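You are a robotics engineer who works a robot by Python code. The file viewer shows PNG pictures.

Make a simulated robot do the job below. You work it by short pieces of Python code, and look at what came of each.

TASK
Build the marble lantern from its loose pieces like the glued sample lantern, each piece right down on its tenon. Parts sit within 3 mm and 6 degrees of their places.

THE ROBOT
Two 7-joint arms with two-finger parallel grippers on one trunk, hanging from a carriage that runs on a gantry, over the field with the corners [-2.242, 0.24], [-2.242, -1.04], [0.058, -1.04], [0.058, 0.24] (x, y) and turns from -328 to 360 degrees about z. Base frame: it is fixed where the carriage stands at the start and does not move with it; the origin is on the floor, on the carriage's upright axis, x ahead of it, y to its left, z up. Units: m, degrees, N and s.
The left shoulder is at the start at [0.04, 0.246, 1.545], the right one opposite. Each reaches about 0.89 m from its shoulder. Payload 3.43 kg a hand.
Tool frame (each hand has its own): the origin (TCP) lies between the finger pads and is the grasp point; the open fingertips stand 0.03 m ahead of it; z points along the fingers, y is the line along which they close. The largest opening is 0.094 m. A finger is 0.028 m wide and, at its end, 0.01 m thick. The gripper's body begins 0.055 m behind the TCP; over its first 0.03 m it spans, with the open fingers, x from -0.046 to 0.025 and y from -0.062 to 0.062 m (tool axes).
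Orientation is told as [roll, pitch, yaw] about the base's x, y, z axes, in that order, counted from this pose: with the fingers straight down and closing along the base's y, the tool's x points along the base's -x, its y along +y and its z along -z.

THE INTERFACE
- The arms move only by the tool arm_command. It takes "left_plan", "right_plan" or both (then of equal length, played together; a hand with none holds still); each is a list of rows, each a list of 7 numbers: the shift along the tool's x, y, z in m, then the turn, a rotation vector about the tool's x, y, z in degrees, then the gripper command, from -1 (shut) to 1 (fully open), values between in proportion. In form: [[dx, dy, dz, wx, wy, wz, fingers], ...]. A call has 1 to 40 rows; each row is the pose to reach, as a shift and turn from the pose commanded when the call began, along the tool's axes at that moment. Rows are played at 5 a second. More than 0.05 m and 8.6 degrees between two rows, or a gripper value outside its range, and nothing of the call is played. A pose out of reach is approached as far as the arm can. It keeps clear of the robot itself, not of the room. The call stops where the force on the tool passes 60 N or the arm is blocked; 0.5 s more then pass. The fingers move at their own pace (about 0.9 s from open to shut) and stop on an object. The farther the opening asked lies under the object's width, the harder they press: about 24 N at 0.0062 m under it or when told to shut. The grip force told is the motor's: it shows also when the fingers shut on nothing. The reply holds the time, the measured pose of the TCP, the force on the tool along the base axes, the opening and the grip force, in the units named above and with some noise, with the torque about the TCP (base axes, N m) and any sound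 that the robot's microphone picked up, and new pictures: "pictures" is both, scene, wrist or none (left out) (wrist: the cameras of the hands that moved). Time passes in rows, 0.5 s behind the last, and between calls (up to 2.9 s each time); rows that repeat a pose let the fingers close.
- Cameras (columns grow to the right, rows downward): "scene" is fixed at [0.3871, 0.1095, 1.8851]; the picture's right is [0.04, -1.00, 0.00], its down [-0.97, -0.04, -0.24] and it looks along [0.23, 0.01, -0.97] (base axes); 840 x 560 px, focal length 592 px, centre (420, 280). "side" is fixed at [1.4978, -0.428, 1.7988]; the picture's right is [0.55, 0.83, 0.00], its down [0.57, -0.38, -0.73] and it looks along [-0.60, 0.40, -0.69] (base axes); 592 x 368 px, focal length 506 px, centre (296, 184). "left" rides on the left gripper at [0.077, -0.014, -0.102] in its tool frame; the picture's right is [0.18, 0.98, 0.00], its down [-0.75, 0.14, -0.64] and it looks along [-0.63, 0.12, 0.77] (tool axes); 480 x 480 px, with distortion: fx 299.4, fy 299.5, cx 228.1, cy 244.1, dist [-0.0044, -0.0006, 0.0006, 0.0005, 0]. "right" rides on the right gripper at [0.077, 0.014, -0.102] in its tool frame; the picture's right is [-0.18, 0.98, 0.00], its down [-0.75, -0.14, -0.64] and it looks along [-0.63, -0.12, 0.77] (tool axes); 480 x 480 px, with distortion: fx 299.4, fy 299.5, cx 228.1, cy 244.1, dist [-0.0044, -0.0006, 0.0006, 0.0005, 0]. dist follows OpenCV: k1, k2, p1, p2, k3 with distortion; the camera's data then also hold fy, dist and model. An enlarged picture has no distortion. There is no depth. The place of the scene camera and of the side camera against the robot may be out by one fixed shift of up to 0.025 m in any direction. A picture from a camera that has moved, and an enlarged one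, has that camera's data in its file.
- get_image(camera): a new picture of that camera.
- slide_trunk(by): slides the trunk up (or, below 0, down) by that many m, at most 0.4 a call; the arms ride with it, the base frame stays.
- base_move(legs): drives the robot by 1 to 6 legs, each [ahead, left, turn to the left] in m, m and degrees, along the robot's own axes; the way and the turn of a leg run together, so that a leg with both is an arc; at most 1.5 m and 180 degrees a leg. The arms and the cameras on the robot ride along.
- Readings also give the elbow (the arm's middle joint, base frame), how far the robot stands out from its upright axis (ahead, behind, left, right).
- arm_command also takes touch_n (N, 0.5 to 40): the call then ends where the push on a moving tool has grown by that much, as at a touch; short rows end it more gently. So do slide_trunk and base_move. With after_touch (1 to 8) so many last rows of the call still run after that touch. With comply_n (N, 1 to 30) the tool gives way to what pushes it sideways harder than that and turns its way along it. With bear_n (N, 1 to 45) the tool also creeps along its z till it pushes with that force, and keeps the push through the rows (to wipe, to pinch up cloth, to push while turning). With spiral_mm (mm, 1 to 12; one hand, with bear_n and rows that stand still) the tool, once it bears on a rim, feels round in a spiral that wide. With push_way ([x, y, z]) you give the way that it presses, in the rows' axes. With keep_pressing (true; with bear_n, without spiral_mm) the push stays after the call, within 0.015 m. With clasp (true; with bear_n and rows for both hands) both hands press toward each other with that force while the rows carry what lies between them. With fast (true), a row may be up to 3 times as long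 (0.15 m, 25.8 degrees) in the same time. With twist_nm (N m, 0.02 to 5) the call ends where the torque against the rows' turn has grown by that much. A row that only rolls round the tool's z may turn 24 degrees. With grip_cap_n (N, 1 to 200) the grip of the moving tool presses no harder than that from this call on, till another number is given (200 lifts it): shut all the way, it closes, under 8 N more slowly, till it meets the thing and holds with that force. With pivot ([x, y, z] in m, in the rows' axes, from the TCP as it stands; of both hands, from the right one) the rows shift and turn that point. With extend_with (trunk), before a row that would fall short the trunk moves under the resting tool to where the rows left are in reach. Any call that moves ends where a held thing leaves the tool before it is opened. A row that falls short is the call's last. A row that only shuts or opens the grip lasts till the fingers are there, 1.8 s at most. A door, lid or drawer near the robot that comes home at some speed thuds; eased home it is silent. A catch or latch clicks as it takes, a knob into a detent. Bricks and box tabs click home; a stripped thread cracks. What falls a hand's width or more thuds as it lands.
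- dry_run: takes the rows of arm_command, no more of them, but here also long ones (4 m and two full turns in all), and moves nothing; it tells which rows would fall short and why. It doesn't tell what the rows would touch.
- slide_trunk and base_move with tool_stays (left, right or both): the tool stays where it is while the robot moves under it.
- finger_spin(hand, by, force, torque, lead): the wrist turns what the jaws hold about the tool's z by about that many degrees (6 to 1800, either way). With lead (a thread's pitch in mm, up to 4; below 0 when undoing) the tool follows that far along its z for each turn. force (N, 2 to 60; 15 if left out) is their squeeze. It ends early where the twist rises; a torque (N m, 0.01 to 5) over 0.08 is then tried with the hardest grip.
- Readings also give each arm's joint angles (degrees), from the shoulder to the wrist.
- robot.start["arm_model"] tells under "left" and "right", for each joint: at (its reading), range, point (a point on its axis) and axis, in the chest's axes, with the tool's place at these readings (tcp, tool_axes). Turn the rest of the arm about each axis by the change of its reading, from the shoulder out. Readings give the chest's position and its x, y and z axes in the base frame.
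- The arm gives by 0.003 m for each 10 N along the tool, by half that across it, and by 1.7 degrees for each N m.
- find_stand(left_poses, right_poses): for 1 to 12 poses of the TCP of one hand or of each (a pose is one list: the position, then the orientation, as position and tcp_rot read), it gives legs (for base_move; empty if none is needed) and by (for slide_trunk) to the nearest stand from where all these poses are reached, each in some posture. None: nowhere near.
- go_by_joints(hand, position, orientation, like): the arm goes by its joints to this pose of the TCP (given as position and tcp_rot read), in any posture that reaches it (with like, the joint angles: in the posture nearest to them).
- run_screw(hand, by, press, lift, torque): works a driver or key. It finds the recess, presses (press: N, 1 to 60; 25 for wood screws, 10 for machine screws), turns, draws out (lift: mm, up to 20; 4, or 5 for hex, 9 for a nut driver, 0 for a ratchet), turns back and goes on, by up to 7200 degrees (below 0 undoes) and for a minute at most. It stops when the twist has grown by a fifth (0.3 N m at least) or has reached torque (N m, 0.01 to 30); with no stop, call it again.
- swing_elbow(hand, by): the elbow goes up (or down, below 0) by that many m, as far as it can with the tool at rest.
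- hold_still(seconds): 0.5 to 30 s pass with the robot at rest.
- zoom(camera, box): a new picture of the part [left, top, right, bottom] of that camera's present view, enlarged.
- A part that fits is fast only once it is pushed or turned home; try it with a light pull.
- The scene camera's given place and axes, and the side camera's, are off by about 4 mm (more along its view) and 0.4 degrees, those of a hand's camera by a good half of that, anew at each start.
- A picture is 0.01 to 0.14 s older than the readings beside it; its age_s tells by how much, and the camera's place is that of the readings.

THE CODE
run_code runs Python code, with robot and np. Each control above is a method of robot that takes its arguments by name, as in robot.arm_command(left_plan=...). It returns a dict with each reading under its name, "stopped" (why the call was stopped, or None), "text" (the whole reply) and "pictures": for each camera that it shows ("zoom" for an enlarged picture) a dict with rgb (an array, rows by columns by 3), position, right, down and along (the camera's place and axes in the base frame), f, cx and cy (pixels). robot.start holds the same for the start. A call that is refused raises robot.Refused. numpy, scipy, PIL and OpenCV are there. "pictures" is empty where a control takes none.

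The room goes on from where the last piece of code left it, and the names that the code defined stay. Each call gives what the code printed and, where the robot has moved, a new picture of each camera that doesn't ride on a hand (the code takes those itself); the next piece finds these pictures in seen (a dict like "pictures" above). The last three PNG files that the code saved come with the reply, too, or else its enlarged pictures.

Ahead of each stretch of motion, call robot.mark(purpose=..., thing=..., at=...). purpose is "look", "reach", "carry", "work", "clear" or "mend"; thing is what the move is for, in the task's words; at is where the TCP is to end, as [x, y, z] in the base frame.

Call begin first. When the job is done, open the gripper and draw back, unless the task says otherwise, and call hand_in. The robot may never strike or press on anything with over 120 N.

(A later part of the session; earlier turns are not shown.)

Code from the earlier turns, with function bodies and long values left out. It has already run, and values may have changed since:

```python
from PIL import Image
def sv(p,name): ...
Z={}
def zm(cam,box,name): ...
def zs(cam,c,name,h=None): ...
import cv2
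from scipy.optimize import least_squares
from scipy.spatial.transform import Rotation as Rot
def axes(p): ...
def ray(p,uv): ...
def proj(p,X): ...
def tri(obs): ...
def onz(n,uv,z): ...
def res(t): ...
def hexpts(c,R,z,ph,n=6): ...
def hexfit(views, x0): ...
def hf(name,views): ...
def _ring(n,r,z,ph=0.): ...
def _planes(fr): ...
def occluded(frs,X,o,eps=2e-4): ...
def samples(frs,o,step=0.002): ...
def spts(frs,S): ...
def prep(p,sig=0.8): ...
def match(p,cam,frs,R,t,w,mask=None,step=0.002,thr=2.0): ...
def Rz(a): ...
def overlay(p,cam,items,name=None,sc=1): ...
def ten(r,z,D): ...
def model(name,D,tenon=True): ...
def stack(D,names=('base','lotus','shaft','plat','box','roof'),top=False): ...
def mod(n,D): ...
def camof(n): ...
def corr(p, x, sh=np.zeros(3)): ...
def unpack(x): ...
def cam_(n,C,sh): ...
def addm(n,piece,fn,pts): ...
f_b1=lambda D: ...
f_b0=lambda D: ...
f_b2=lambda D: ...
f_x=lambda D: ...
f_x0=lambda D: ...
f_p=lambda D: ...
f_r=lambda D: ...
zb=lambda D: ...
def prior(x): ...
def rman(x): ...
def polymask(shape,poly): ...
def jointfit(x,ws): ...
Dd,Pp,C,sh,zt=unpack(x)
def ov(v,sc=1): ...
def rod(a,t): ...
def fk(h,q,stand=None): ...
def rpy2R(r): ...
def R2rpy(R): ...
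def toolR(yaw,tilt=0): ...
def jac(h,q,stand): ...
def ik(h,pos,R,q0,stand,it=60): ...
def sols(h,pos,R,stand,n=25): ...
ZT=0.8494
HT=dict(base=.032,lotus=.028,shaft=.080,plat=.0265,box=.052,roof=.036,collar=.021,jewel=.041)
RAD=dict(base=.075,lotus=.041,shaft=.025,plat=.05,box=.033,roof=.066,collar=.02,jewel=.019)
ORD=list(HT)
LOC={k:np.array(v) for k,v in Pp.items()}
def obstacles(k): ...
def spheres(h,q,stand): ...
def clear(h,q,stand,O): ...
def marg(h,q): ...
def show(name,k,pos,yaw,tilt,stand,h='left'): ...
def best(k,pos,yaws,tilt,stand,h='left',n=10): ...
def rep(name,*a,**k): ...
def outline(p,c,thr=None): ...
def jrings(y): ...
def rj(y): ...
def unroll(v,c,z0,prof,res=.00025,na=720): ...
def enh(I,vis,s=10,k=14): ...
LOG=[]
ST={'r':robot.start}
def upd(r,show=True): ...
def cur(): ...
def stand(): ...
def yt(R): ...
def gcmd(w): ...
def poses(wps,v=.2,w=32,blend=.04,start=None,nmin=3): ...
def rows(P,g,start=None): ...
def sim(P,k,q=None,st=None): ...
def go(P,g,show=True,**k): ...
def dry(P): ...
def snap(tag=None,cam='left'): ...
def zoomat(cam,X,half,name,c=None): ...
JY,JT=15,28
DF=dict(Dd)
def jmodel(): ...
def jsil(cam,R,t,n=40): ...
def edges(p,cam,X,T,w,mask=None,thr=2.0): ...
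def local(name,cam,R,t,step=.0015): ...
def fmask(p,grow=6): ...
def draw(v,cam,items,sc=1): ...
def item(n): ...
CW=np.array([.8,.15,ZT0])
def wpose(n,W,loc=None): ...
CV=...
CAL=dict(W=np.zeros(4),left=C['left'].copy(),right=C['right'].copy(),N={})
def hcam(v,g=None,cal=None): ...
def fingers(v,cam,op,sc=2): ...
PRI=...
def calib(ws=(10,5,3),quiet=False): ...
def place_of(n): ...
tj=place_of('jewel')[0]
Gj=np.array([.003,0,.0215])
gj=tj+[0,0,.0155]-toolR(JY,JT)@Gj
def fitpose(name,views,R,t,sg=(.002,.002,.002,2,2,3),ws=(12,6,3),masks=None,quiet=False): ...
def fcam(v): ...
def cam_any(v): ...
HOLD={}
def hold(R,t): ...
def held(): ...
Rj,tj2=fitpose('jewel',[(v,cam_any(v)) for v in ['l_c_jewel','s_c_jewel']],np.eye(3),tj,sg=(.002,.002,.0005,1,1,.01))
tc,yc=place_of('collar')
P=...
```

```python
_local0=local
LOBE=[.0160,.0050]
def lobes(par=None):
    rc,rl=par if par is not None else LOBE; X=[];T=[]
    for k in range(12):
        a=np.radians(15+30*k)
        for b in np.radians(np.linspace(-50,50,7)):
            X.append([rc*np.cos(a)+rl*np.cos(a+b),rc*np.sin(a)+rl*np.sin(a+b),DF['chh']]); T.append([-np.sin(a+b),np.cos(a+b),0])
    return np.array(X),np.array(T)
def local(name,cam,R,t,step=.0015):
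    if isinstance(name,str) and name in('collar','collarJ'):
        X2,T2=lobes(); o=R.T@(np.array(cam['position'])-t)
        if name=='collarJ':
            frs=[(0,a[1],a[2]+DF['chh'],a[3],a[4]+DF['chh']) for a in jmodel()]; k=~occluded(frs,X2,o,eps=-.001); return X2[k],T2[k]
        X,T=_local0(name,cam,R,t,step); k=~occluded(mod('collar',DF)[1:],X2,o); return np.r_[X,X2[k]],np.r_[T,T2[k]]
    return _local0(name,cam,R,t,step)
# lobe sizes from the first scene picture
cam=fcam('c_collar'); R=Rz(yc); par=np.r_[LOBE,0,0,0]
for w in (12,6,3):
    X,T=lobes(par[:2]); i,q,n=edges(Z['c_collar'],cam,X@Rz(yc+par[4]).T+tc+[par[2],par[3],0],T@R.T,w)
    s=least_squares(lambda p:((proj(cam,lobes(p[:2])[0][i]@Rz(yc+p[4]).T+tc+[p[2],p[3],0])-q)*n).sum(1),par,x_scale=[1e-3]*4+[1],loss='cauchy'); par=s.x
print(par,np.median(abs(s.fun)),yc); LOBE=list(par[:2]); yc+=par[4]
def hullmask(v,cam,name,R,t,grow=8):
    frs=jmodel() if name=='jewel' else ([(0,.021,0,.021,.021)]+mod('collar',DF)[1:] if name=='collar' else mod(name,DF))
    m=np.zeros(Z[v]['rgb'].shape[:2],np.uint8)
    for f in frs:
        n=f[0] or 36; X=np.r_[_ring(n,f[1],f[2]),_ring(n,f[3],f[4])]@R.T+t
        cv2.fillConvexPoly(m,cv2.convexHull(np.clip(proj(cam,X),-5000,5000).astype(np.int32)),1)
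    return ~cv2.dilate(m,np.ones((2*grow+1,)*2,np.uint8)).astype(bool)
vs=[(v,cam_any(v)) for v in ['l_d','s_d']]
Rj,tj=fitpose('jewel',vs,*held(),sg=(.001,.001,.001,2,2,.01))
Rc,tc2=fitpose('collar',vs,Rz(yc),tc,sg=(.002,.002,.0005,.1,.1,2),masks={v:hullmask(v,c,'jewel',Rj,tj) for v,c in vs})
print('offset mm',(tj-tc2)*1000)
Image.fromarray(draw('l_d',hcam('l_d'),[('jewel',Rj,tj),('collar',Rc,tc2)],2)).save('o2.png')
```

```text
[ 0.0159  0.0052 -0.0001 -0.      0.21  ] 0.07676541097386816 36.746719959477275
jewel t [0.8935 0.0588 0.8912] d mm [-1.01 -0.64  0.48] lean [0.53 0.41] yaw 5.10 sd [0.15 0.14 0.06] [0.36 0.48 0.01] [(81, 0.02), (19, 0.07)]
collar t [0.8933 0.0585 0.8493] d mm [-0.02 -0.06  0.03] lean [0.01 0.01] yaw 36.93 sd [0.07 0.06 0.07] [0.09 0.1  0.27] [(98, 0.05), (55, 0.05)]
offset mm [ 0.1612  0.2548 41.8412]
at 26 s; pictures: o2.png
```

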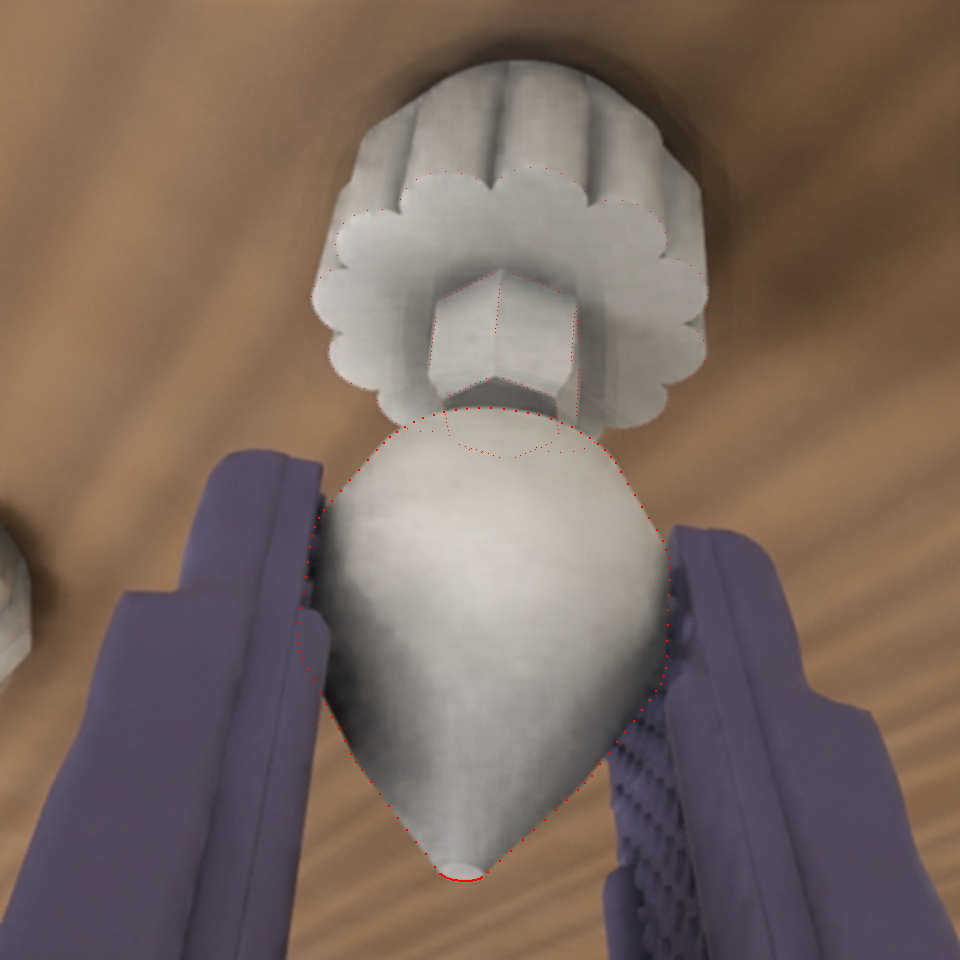

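```python
hold(Rj,tj); tc=tc2; yc=36.9
def line(d,n,dyaw=0,about=None):
    p,R=cur(); out=[]
    for u in np.arange(1,n+1)/n:
        Q=Rz(dyaw*u); c=p if about is None else np.array(about); out.append((c+Q@(p-c)+np.array(d)*u,Q@R))
    return out
off=tc+[0,0,HT['collar']]-tj
robot.mark(purpose='carry',thing='jewel onto the collar',at=list(cur()[0]+off))
r=go(line(off+[0,0,-.0015],9),-1,touch_n=2.5); print(r['text'].split('\n')[-1])
def lookJ(tag):
    zoomat('left',tc+[0,0,.035],.045,'l_'+tag); zoomat('side',tc+[0,0,.03],.05,'s_'+tag)
    vs=[(v,cam_any(v)) for v in ['l_'+tag,'s_'+tag]]
    Rj,tj=fitpose('jewel',vs,*held(),sg=(.001,.001,.001,3,3,.01))
    Rc,t2=fitpose('collarJ',vs,Rz(yc),tc,sg=(.002,.002,.0005,.5,.5,5),masks={v:hullmask(v,c,'jewel',Rj,tj) for v,c in vs})
    print('jewel - seat mm',(tj-t2-[0,0,HT['collar']])*1000)
    Image.fromarray(draw('l_'+tag,vs[0][1],[('jewel',Rj,tj),('collarJ',Rc,t2)],2)).save('o2.png'); return Rj,tj,Rc,t2
_=lookJ('e')
```

```text
t 27.9 stop stopped in row 7 (left hand): the force on the tool changed by as much as was asked; the commanded pose now lies on the row's line, as far along as the tool got pos [0.8876, 0.058, 0.9145] rot [0.2, -27.9, 19.9] F [-1.1, 0.2, 0.5] M [0.01, 0.01, 0.02] open 0.0335 grip 23.8
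   q [6.8, 28.6, 36.9, 84.3, 35.7, -87.2, 9.7] elb [0.4813, 0.1374, 0.998] base [0.058, 0.0494, -64.8] chest [0.0569, 0.0486, 1.2805]
stopped in row 7 (left hand): the force on the tool changed by as much as was asked; the commanded pose now lies on the row's line, as far along as the tool got
jewel t [0.892  0.0589 0.8795] d mm [0.42 0.72 0.61] lean [4.16 2.36] yaw 5.03 sd [0.16 0.16 0.05] [0.41 0.51 0.01] [(70, 0.04), (19, 0.14)]
collarJ t [0.893  0.0589 0.8492] d mm [-0.32  0.39 -0.08] lean [ 0.49 -0.07] yaw 35.94 sd [0.23 0.15 0.09] [0.35 0.35 0.37] [(22, 0.3), (26, 0.12)]
jewel - seat mm [-0.9955 -0.0148  9.2347]
at 28 s; pictures: scene, side, o2.png
```

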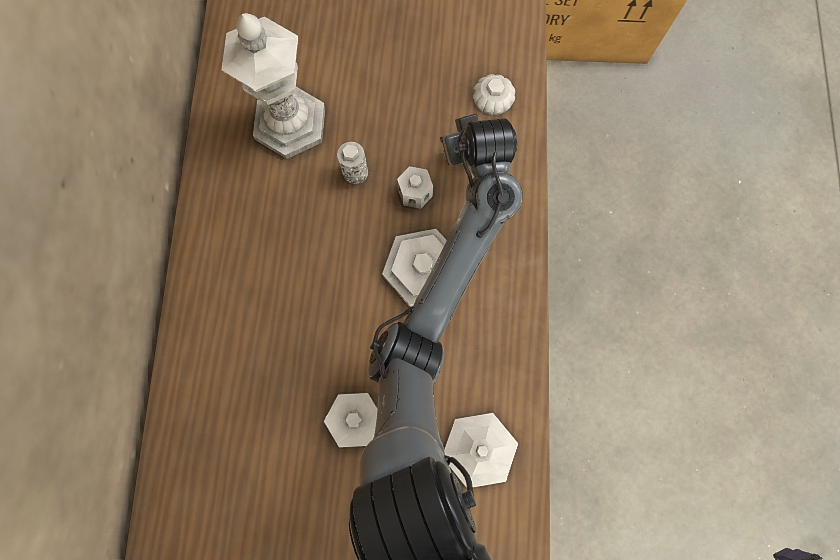

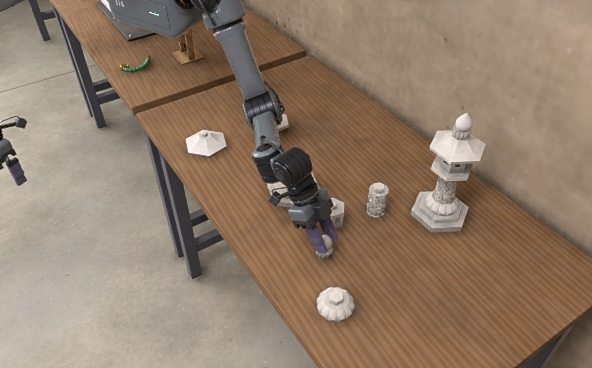

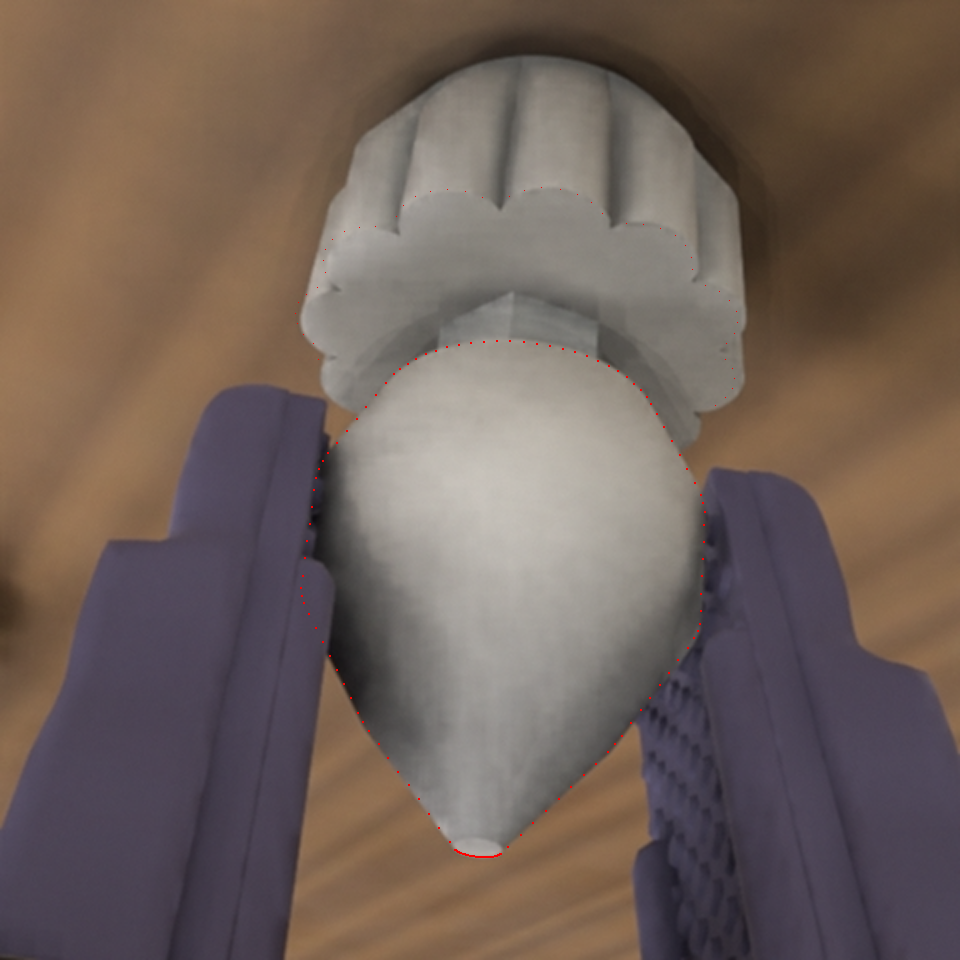

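```python
Rj,tj,Rc,t2=_
Image.fromarray(draw('s_e',fcam('s_e'),[('jewel',Rj,tj),('collar',Rc,t2)],2)).save('o1.png')
n=snap(); a=cv2.resize(Z[n]['rgb'][110:290,140:320],None,fx=4,fy=4,interpolation=cv2.INTER_CUBIC)
Image.fromarray(np.hstack([draw('l_e',hcam('l_e'),[('jewel',*held()),('collar',Rz(yc),tc)],2)])).save('o2.png')
print(fk('left',ST['r']['left_joint angles'],stand())[0]-cur()[0])
for L in LOG[-6:]: print(L['left_position'],fk('left',L['left_joint angles'],stand())[0]-L['left_position'])
```

```text
[0.0017 0.0025 0.0014]
[1.007, 0.2248, 1.1998] [-0.0011  0.0036 -0.2638]
[1.0041, 0.224, 0.9361] [ 0.0015  0.0042 -0.0002]
[1.0267, 0.2313, 0.8851] [0.0007 0.0029 0.0007]
[1.0267, 0.2313, 0.8852] [0.0007 0.0029 0.0006]
[0.8895, 0.0586, 0.9268] [0.0001 0.0024 0.0006]
[0.8876, 0.058, 0.9145] [0.0017 0.0025 0.0014]
at 28 s; pictures: o1.png, o2.png
```

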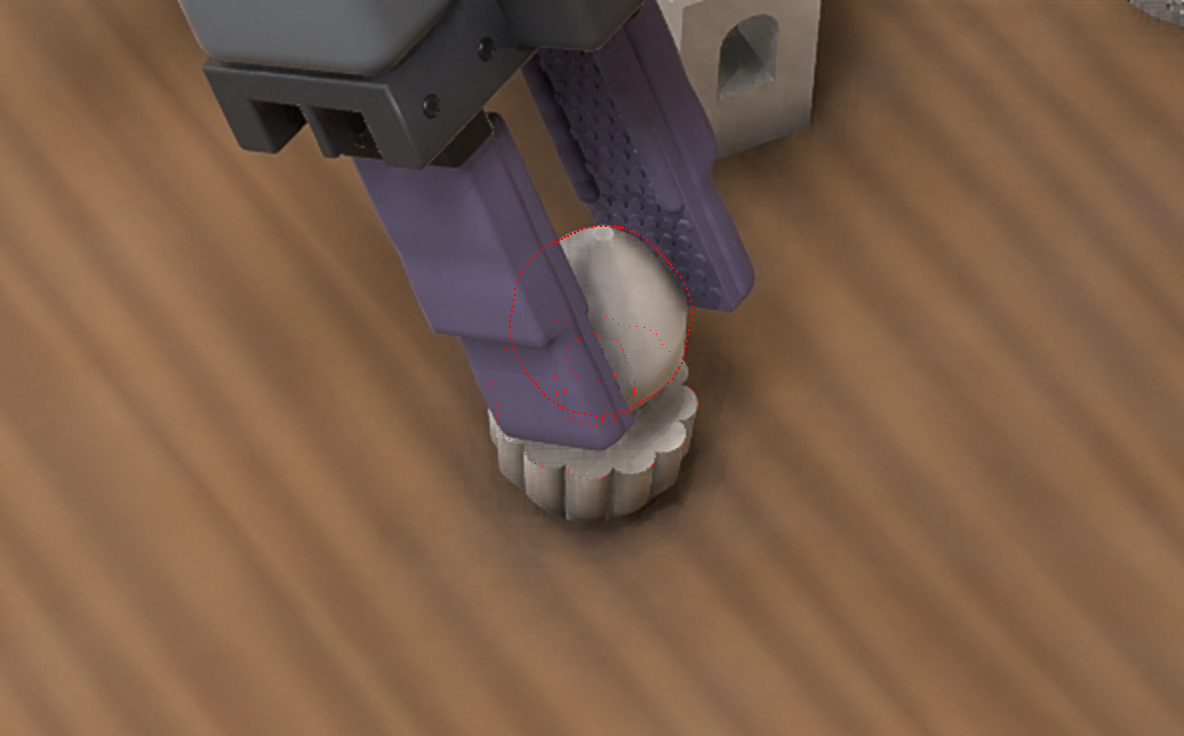

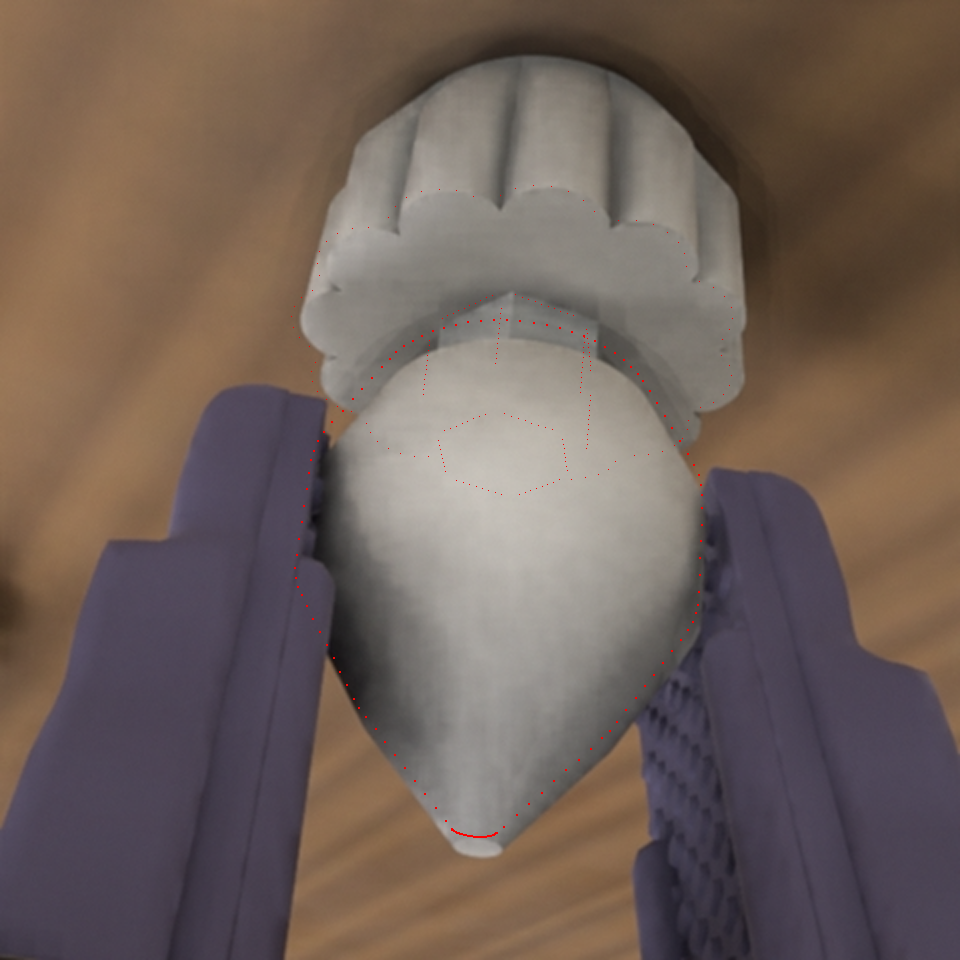

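```python
Rc,t2=fitpose('collarJ',[(v,cam_any(v)) for v in ['l_e','s_e']],Rz(yc),t2+[0,.0004,0],sg=(.002,.002,.0003,.2,.2,3),ws=(8,4,2),masks={v:hullmask(v,cam_any(v),'jewel',Rj,tj) for v in ['l_e','s_e']})
hold(Rj,tj); tc=t2; yc=float(np.degrees(np.arctan2(Rc[1,0],Rc[0,0])))
def down(): return list(map(float,cur()[1].T@[0,0,-1.]))
def twist(Rj,tj,axis_xy,dyaw,n,nfix=2):
    p,R=cur(); lean=np.cross(Rj[:,2],[0,0,1.]); out=[]
    for k in range(1,n+1):
        f=min(1,k/nfix); Q=Rz(dyaw*k/n)@Rot.from_rotvec(lean*f).as_matrix()
        c=tj+f*np.r_[axis_xy[:2]-tj[:2],0]; out.append((c+Q@(p-tj),Q@R))
    return out
P=twist(Rj,tj,tc,-25,10)
if dry(P):
    robot.mark(purpose='work',thing='turn the jewel until it drops on the collar tenon',at=list(P[-1][0]-[0,0,.009]))
    r=go(P,-1,bear_n=3,push_way=down()); print(r['text'].split('\n')[-1])
    _=lookJ('f')
```

```text
collarJ t [0.8931 0.0592 0.8492] d mm [ 0.1  -0.17 -0.06] lean [0.08 0.04] yaw 35.79 sd [0.13 0.1  0.07] [0.18 0.19 0.34] [(21, 0.13), (26, 0.23)]
every row is in reach
t 30.4 stop None pos [0.887, 0.06, 0.9062] rot [0.8, -32.8, -5.3] F [0.8, -0.1, 0.3] M [0.01, 0.0, 0.01] open 0.0335 grip 23.9
   q [11.6, 15.7, 56.1, 91.0, 13.2, -77.2, -11.7] elb [0.4383, 0.0919, 0.9705] base [0.058, 0.0494, -64.8] chest [0.0568, 0.0486, 1.2805]
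chest axes: [[0.4234, -0.9059, 0.0], [0.9059, 0.4234, -0.0001], [0.0001, 0.0, 1.0]]
jewel t [0.8946 0.059  0.8709] d mm [ 0.19 -0.03 -0.77] lean [-3.62 -0.26] yaw -19.86 sd [0.15 0.18 0.05] [0.36 0.35 0.01] [(64, 0.03), (46, 0.08)]
collarJ t [0.8945 0.0587 0.8487] d mm [ 1.36 -0.44 -0.47] lean [0.36 0.13] yaw 30.78 sd [0.22 0.13 0.06] [0.24 0.35 0.27] [(37, 0.07), (25, 0.05)]
jewel - seat mm [0.1061 0.2766 1.1936]
at 30 s; pictures: scene, side, o2.png
```

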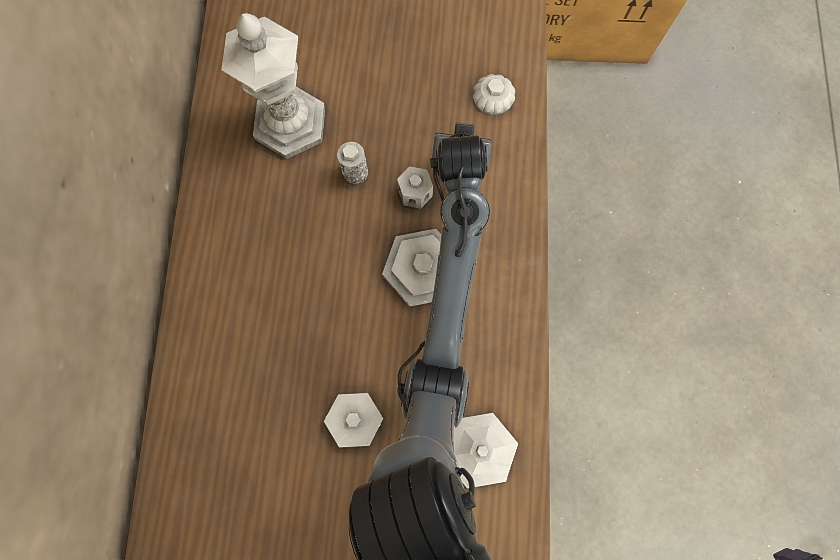

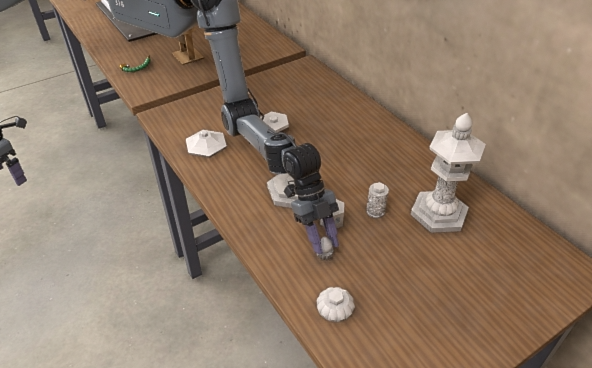

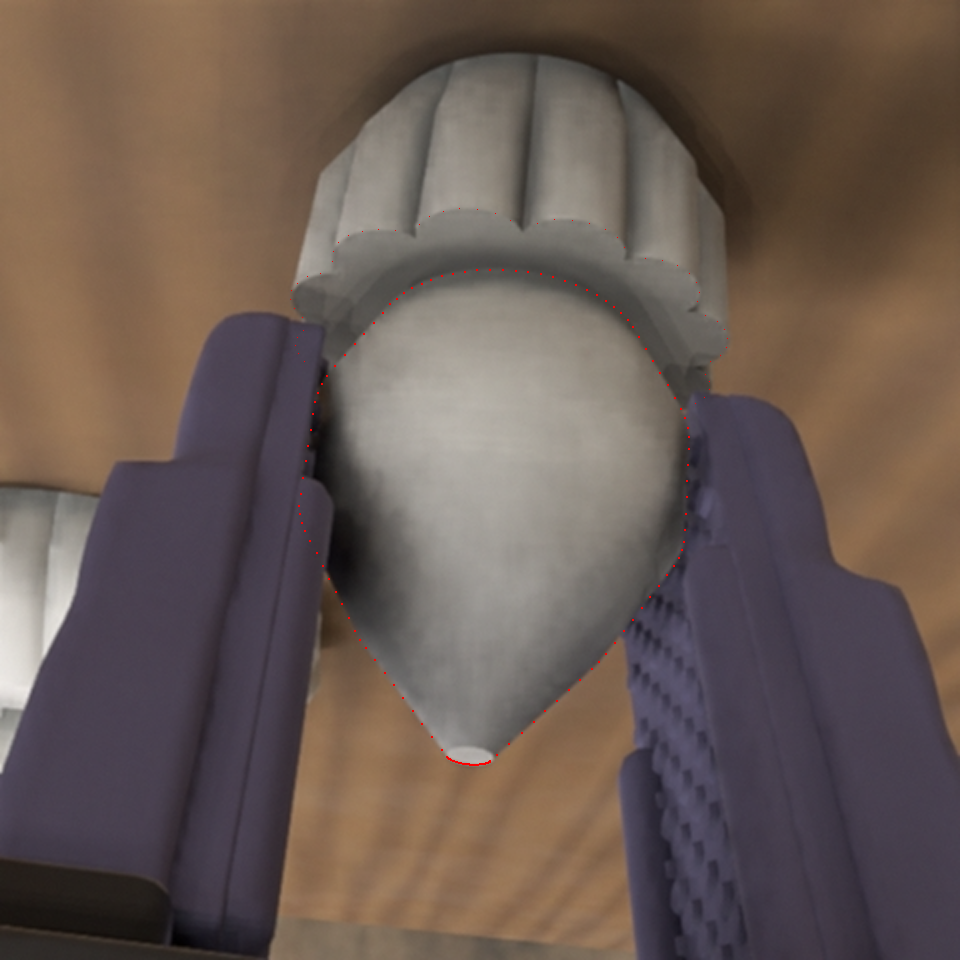

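```python
Rj,tj,Rc,tc=_; hold(Rj,tj); yc=float(np.degrees(np.arctan2(Rc[1,0],Rc[0,0])))
P=twist(Rj,tj,tc,6,4,nfix=3)
robot.mark(purpose='work',thing='press the jewel home on the collar',at=list(P[-1][0]-[0,0,.001]))
r=go(P,-1,bear_n=4,push_way=down())
_=lookJ('g')
```

```text
t 31.6 stop None pos [0.8893, 0.0589, 0.9066] rot [0.4, -29.2, 0.8] F [-2.4, 0.4, 4.1] M [-0.03, 0.08, -0.05] open 0.0335 grip 23.8
   q [10.4, 19.8, 51.0, 88.0, 19.0, -81.0, -6.2] elb [0.4515, 0.1049, 0.9789] base [0.058, 0.0494, -64.9] chest [0.057, 0.0486, 1.2805]
jewel t [0.8952 0.0587 0.8699] d mm [ 0.52  0.29 -1.03] lean [-0.76 -0.91] yaw -13.94 sd [0.16 0.18 0.05] [0.35 0.34 0.01] [(47, 0.01), (47, 0.04)]
collarJ t [0.8949 0.0581 0.8484] d mm [ 0.42 -0.59 -0.32] lean [-0.6  -0.04] yaw 32.44 sd [0.22 0.13 0.06] [0.27 0.35 0.29] [(34, 0.07), (19, 0.05)]
jewel - seat mm [0.3373 0.5959 0.4796]
at 32 s; pictures: scene, side, o2.png
```

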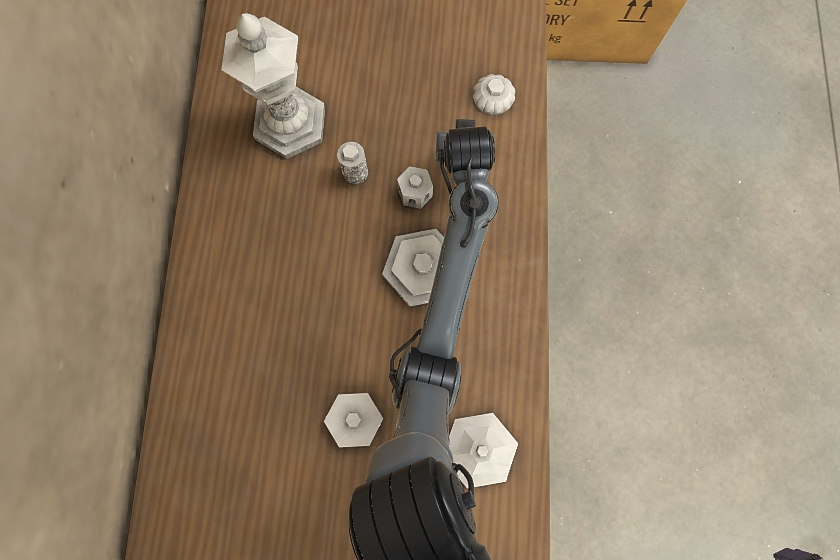

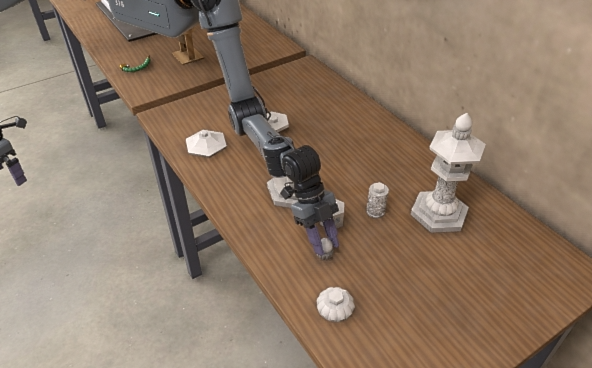

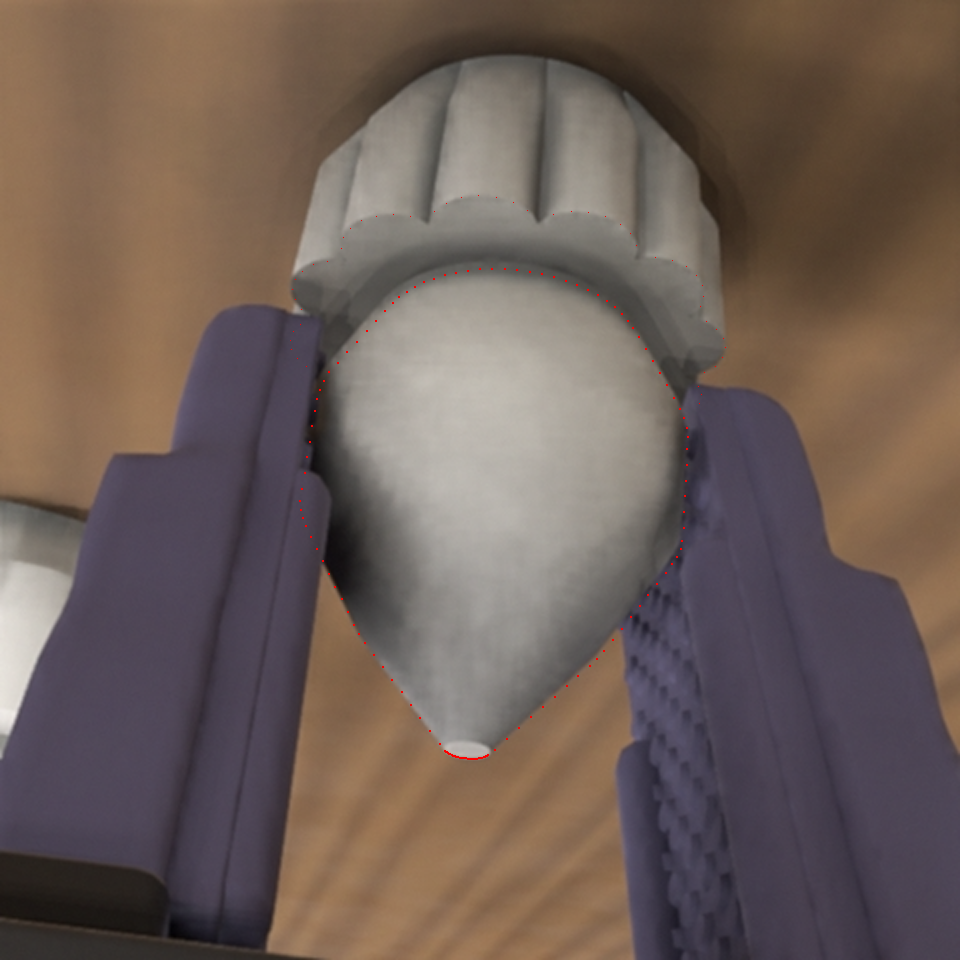

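```python
Rj,tj,Rc,tc=_; yc=float(np.degrees(np.arctan2(Rc[1,0],Rc[0,0]))); TC=np.r_[tc[:2],ZT]; YC=yc
def tenon_grip(t,h,yaw,tilt,back=None,gap=.002):
    R=toolR(yaw,tilt); back=(.0045 if tilt>15 else .014) if back is None else back
    corner=np.r_[t[:2],t[2]+h+gap]-Rz(yaw)@[back,0,0]; return corner-R@[.014,0,.03]
tl,yl=place_of('lotus'); LY,LT=yl-60,25
gl=tenon_grip(tl,HT['lotus'],LY,LT); hov=gl+[-.008,.005,.032]; print(gl,LY)
p0,Rr=cur(); y0,t0=yt(Rr)
P=[(p0,Rr)]*2+poses([(p0+[-.006,0,.062],y0,t0),(hov+[-.02,.012,.018],LY,LT),(hov,LY,LT)],v=.14,blend=.025)
def obst(done,loose):
    O=[];z=ZT
    for n in ORD: O.append((*LOC['sample'][:2],RAD[n],z,z+HT[n])); z+=HT[n]
    z=ZT
    for n in ORD[:done]: O.append((*LOC['base'][:2],RAD[n],z,z+HT[n])); z+=HT[n]
    O.append((*LOC['base'][:2],.015,z,z+.012))
    for n in loose: O.append((*LOC[n][:2],RAD[n],ZT,ZT+HT[n]+(.041 if n=='collar' else .012)))
    return np.array(O)
O=obst(1,['shaft','plat','box','roof','collar'])
q=sim(P,O); q=sim([(gl,toolR(LY,LT))],O,q)
print('lowest finger z near jewel',[(round(float(np.hypot(*((p+R@[.014,0,.03])[:2]-TC[:2]))),3),round(float((p+R@[.014,0,.03])[2]),3)) for p,R in P])
if dry(P):
    robot.mark(purpose='reach',thing='lotus piece',at=list(gl))
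    go(P,gcmd(.056)); print(cur()[0]-hov)
    zoomat('left',tl+[0,0,.025],.05,'l_h'); zoomat('side',TC+[0,0,.03],.05,'s_h'); n=snap(); sv(Z[n],'h0.png')
    Rl,tl2=fitpose('lotus',[('l_h',hcam('l_h'))],Rz(yl),tl,sg=(.002,.002,.001,.1,.1,1))
    Image.fromarray(draw('l_h',hcam('l_h'),[('lotus',Rl,tl2)],2)).save('o2.png')
```

```text
[ 1.021  -0.0033  0.9124] -30.88015009990428
sim ok True n 14 q [ 39.  39.  53.  45.  -1. -75. -28.] clr 0.037 mar 26 elb [0.582 0.063 1.102]
sim ok True n 1 q [ 41.  42.  51.  34.  -1. -68. -29.] clr 0.039 mar 32 elb [0.592 0.067 1.117]
lowest finger z near jewel [(0.003, 0.874), (0.003, 0.874), (0.004, 0.881), (0.006, 0.898), (0.005, 0.923), (0.01, 0.933), (0.026, 0.934), (0.043, 0.933), (0.059, 0.932), (0.076, 0.931), (0.093, 0.929), (0.112, 0.923), (0.126, 0.915), (0.131, 0.911)]
every row is in reach
t 35.8 stop None pos [1.0121, 0.0007, 0.9424] rot [0.0, -24.9, -30.9] F [0.5, -0.4, 0.3] M [0.01, -0.02, 0.01] open 0.0563 grip 0.0
   q [38.9, 39.7, 52.7, 44.7, -1.9, -75.0, -27.8] elb [0.5803, 0.0648, 1.101] base [0.058, 0.0494, -64.8] chest [0.0568, 0.0486, 1.2805]
[-0.0009 -0.001  -0.002 ]
lotus t [ 1.0236 -0.0057  0.8489] d mm [-1.25 -0.06 -0.36] lean [0.01 0.  ] yaw 29.19 sd [0.23 0.13 0.25] [0.09 0.09 0.43] [(262, 0.04)]
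at 36 s; pictures: scene, side, h0.png, o2.png
```

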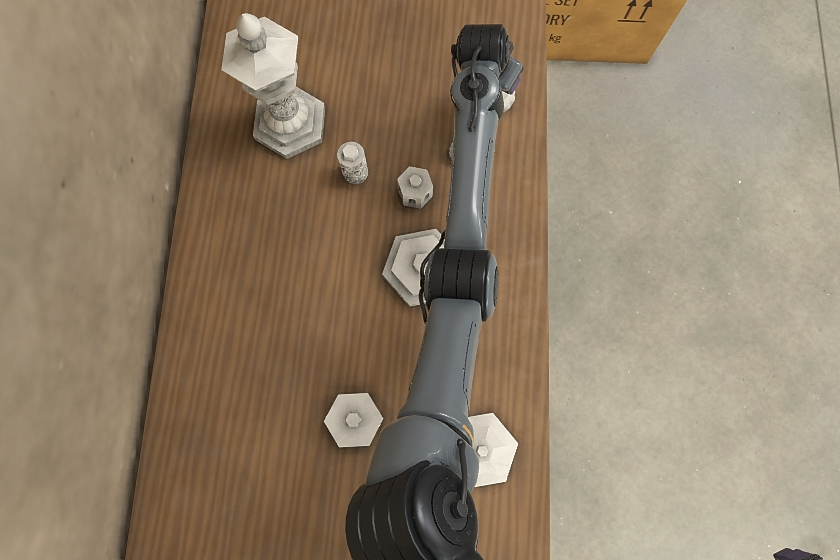

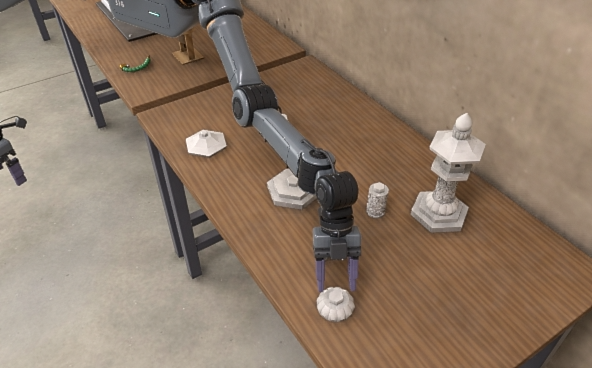

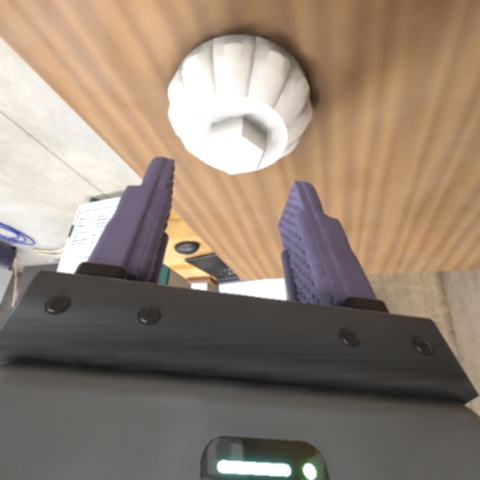

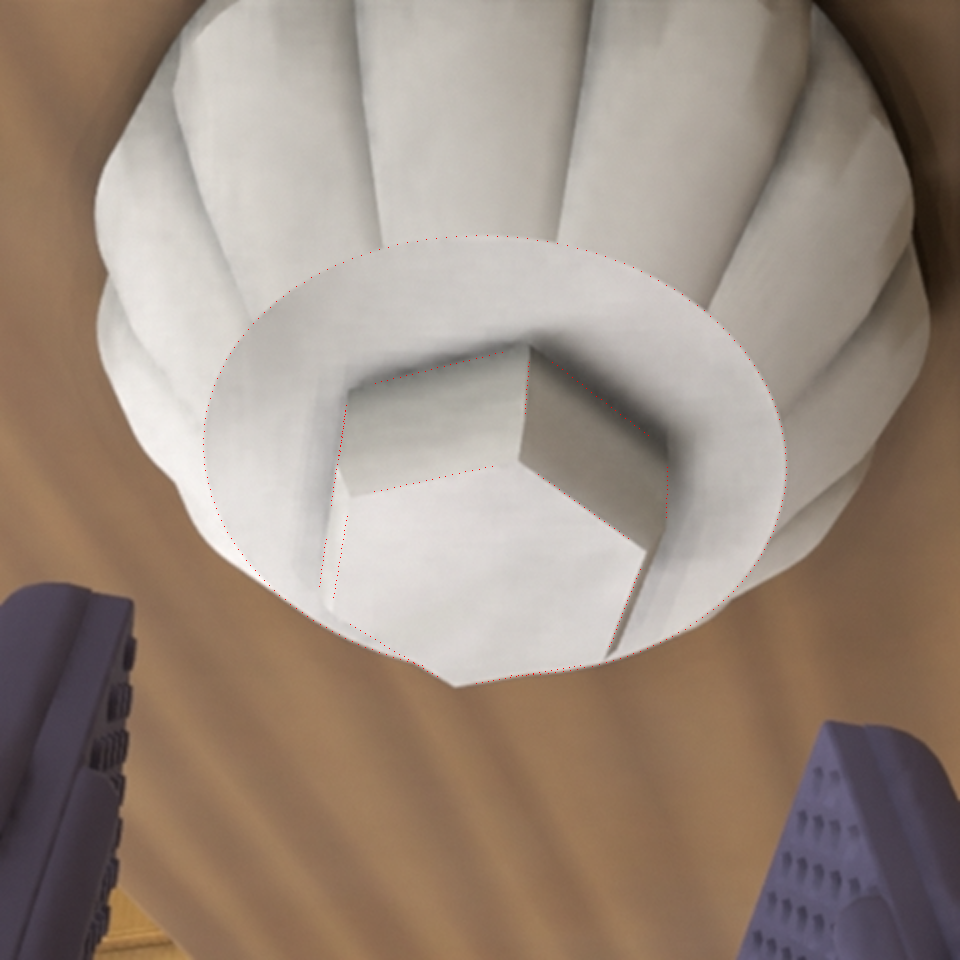

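```python
tl=tl2; LY=29.15-60
gl=tenon_grip(tl,DF['lh'],LY,LT,gap=.0015)
P=poses([(gl+[-.002,.001,.012],LY,LT),(gl,LY,LT)],v=.05)
if dry(P):
    robot.mark(purpose='reach',thing='lotus piece',at=list(gl))
    go(P+[P[-1]],list(np.linspace(gcmd(.052),gcmd(.042),len(P)))+[-1]); print(cur()[0]-gl)
    zoomat('left',tl+[0,0,.025],.05,'l_i'); zoomat('side',tl+[0,0,.03],.05,'s_i')
    Rl,tl2=fitpose('lotus',[(v,cam_any(v)) for v in ['l_i']],Rl,tl,sg=(.002,.002,.001,.5,.5,1))
    hold(Rl,tl2); print(HOLD['t'])
    Image.fromarray(draw('l_i',hcam('l_i'),[('lotus',Rl,tl2)],2)).save('o2.png')
    Image.fromarray(draw('s_i',fcam('s_i'),[('lotus',Rl,tl2)],2)).save('o1.png')
```

```text
every row is in reach
t 38.2 stop None pos [1.0201, -0.0021, 0.9124] rot [0.2, -24.9, -31.0] F [-0.8, -0.9, -0.7] M [-0.04, -0.06, -0.05] open 0.0298 grip 24.4
   q [41.3, 42.4, 51.1, 33.9, -1.9, -67.5, -28.1] elb [0.5925, 0.0668, 1.1159] base [0.058, 0.0494, -64.8] chest [0.0568, 0.0486, 1.2805]
[0.0004 0.0013 0.0004]
lotus t [ 1.0232 -0.0059  0.8492] d mm [-0.4  -0.22  0.25] lean [ 0.05 -0.01] yaw 29.25 sd [0.36 0.24 0.22] [0.3  0.3  0.45] [(170, 0.04)]
[ 0.0225 -0.0019  0.0593]
at 38 s; pictures: scene, side, o2.png, o1.png
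```

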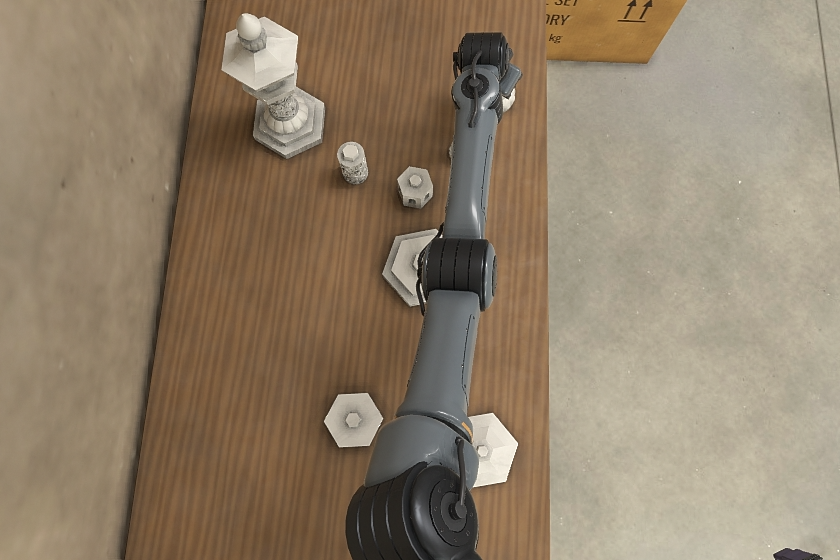

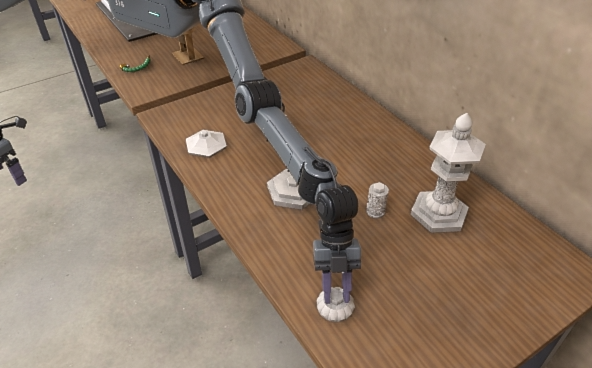

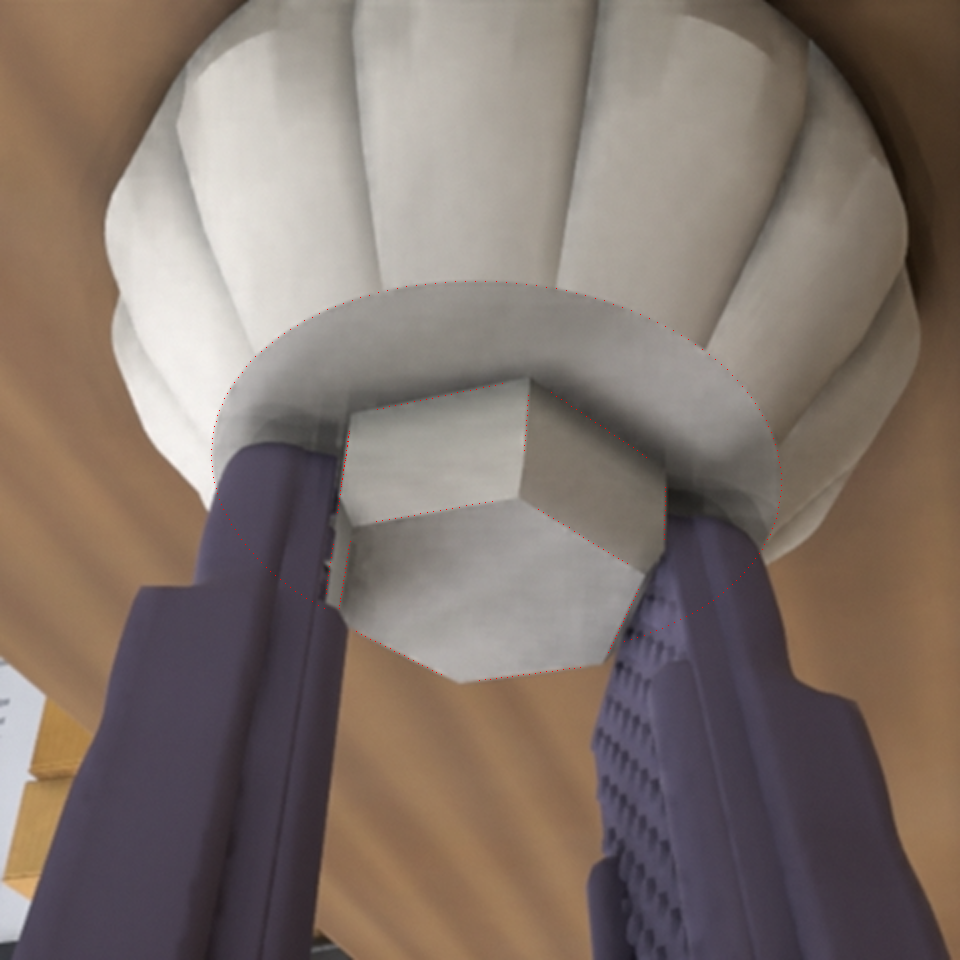

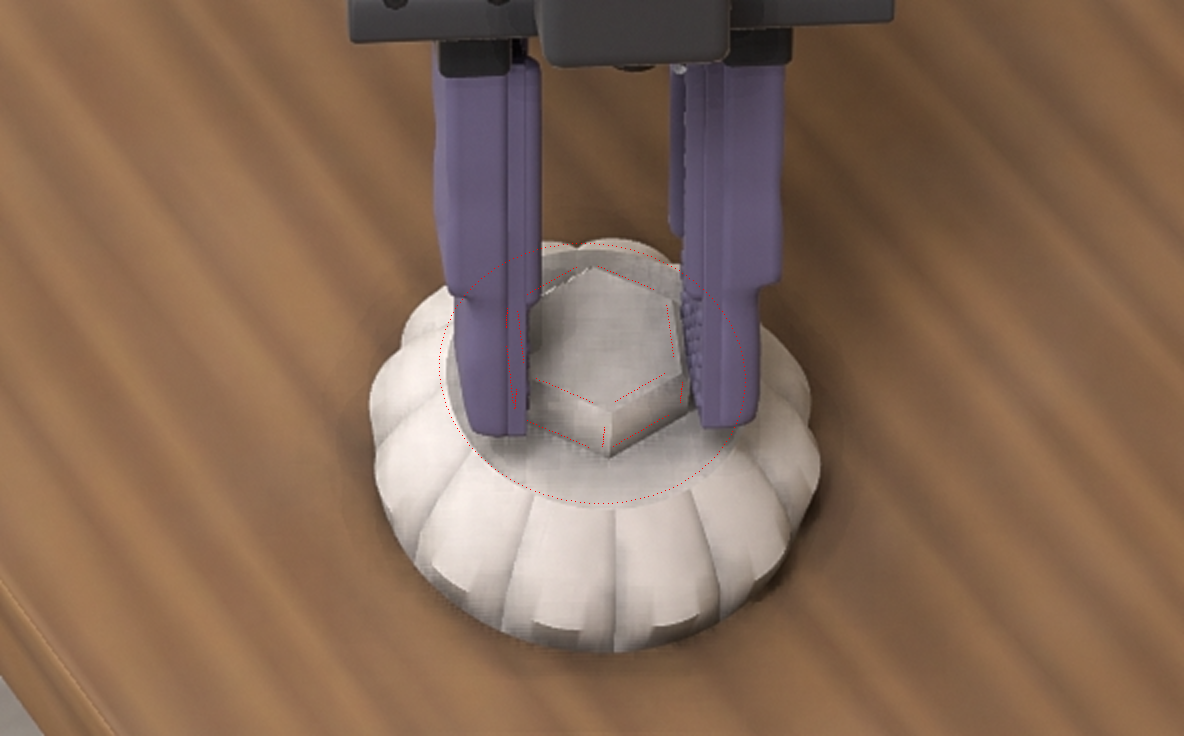

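```python
tb,yb=place_of('base'); print(tb,yb)
def simseq(q,st,seq,start):
    for name,dz,wps,O in seq:
        st=list(st); st[3]+=dz; start=(start[0]+[0,0,dz],start[1])
        P=poses(wps,start=start); qs=[];cl=[];okk=True
        for p,R in P:
            q,ok=ik('left',p,R,q,st); okk&=ok; qs.append(q); cl.append(clear('left',q,st,O))
        qs=np.array(qs); print('%-8s z %.2f ok %d'%(name,st[3],okk),'q',q.round(0),'minJ6 %.0f minJ1 %.0f minJ2 %.0f mar %.0f clr %.3f'%(qs[:,5].min(),qs[:,0].min(),qs[:,1].min(),min(marg('left',a) for a in qs),min(cl)),'elb',fk('left',q,st)[2][3].round(2))
        start=P[-1]
    return q,st,start
def W(x,y,z,yaw,t): return (np.array([x,y,z]),yaw,t)
bx,by=tb[:2]
for z1,z2 in [(.12,.14)]:
  seq=[('lotusP',z1,[W(bx,by,1.0,-16,25),W(bx,by,.945,-16,25)],obst(1,['shaft','plat','box','roof','collar'])),
  ('shaft',0,[W(bx,by,1.0,-16,25),W(.84,.25,.99,21,15),W(.852,.255,.925,21,15)],obst(2,['plat','box','roof','collar'])),
  ('shaftP',z2,[W(bx,by,1.04,-16,15),W(bx,by,.985,-16,15)],obst(2,['plat','box','roof','collar'])),
  ('plat',0,[W(bx,by,1.06,-16,15),W(.42,.22,1.0,-24,0),W(.392,.224,.908,-24.4,0)],obst(3,['box','roof','collar'])),
  ('platP',0,[W(.41,.22,1.08,-24,0),W(bx,by,1.09,-16,0),W(bx,by,1.048,-16,0)],obst(3,['box','roof','collar'])),
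  ('box',0,[W(bx,by,1.1,-16,0),W(.80,.14,1.08,-39,15),W(.815,.14,.90,-39,15)],obst(4,['roof','collar'])),
  ('boxP',0,[W(.80,.14,1.10,-39,15),W(bx,by,1.1,-16,15),W(bx,by,1.066,-16,15)],obst(4,['roof','collar'])),
  ('roof',0,[W(bx,by,1.14,-16,15),W(.38,.02,1.05,-18,0),W(.352,.009,.917,-18,0)],obst(5,['collar'])),
  ('roofP',0,[W(.38,.02,1.17,-18,0),W(bx,by,1.17,-16,0),W(bx,by,1.136,-16,0)],obst(5,['collar']))]
  simseq(np.array(ST['r']['left_joint angles']),stand(),seq,cur())
```

```text
[0.6674 0.1186 0.8493] 43.92943537706084
lotusP   z 1.40 ok 1 q [ 13. -20.  85. 119.  -2. -81. -37.] minJ6 -91 minJ1 10 minJ2 -20 mar 3 clr 0.098 elb [0.25 0.01 1.08]
shaft    z 1.40 ok 1 q [  5.  22.  75.  73.  13. -81.  -3.] minJ6 -93 minJ1 2 minJ2 -20 mar 3 clr 0.067 elb [0.46 0.15 1.1 ]
shaftP   z 1.54 ok 1 q [  2. -13.  75. 101.  -3. -76. -23.] minJ6 -85 minJ1 2 minJ2 -13 mar 10 clr 0.070 elb [0.26 0.08 1.2 ]
plat     z 1.54 ok 0 q [-45. -23.  51. 106. -40. -54.  23.] minJ6 -89 minJ1 -45 minJ2 -23 mar 0 clr 0.045 elb [0.11 0.26 1.3 ]
platP    z 1.54 ok 1 q [-43.  51.  33.  97. -77. -29. 118.] minJ6 -58 minJ1 -62 minJ2 -23 mar 0 clr 0.095 elb [0.5  0.34 1.38]
box      z 1.54 ok 1 q [ -9.  50.   4.  39. -42. -10.  51.] minJ6 -29 minJ1 -46 minJ2 50 mar 2 clr 0.019 elb [0.53 0.23 1.32]
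boxP     z 1.54 ok 1 q [-52.  42.  40. 110. -62. -39. 109.] minJ6 -39 minJ1 -53 minJ2 42 mar 13 clr 0.019 elb [0.44 0.38 1.37]
roof     z 1.54 ok 1 q [-28.  39. -26. 109. -36. -60. 122.] minJ6 -63 minJ1 -55 minJ2 39 mar 0 clr 0.048 elb [0.44 0.3  1.29]
roofP    z 1.54 ok 0 q [ 19. 110. -70. 114. -38.   0. 147.] minJ6 -66 minJ1 -33 minJ2 35 mar 0 clr 0.104 elb [0.59 0.27 1.63]
at 38 s; pictures: none, as the robot has not moved
```

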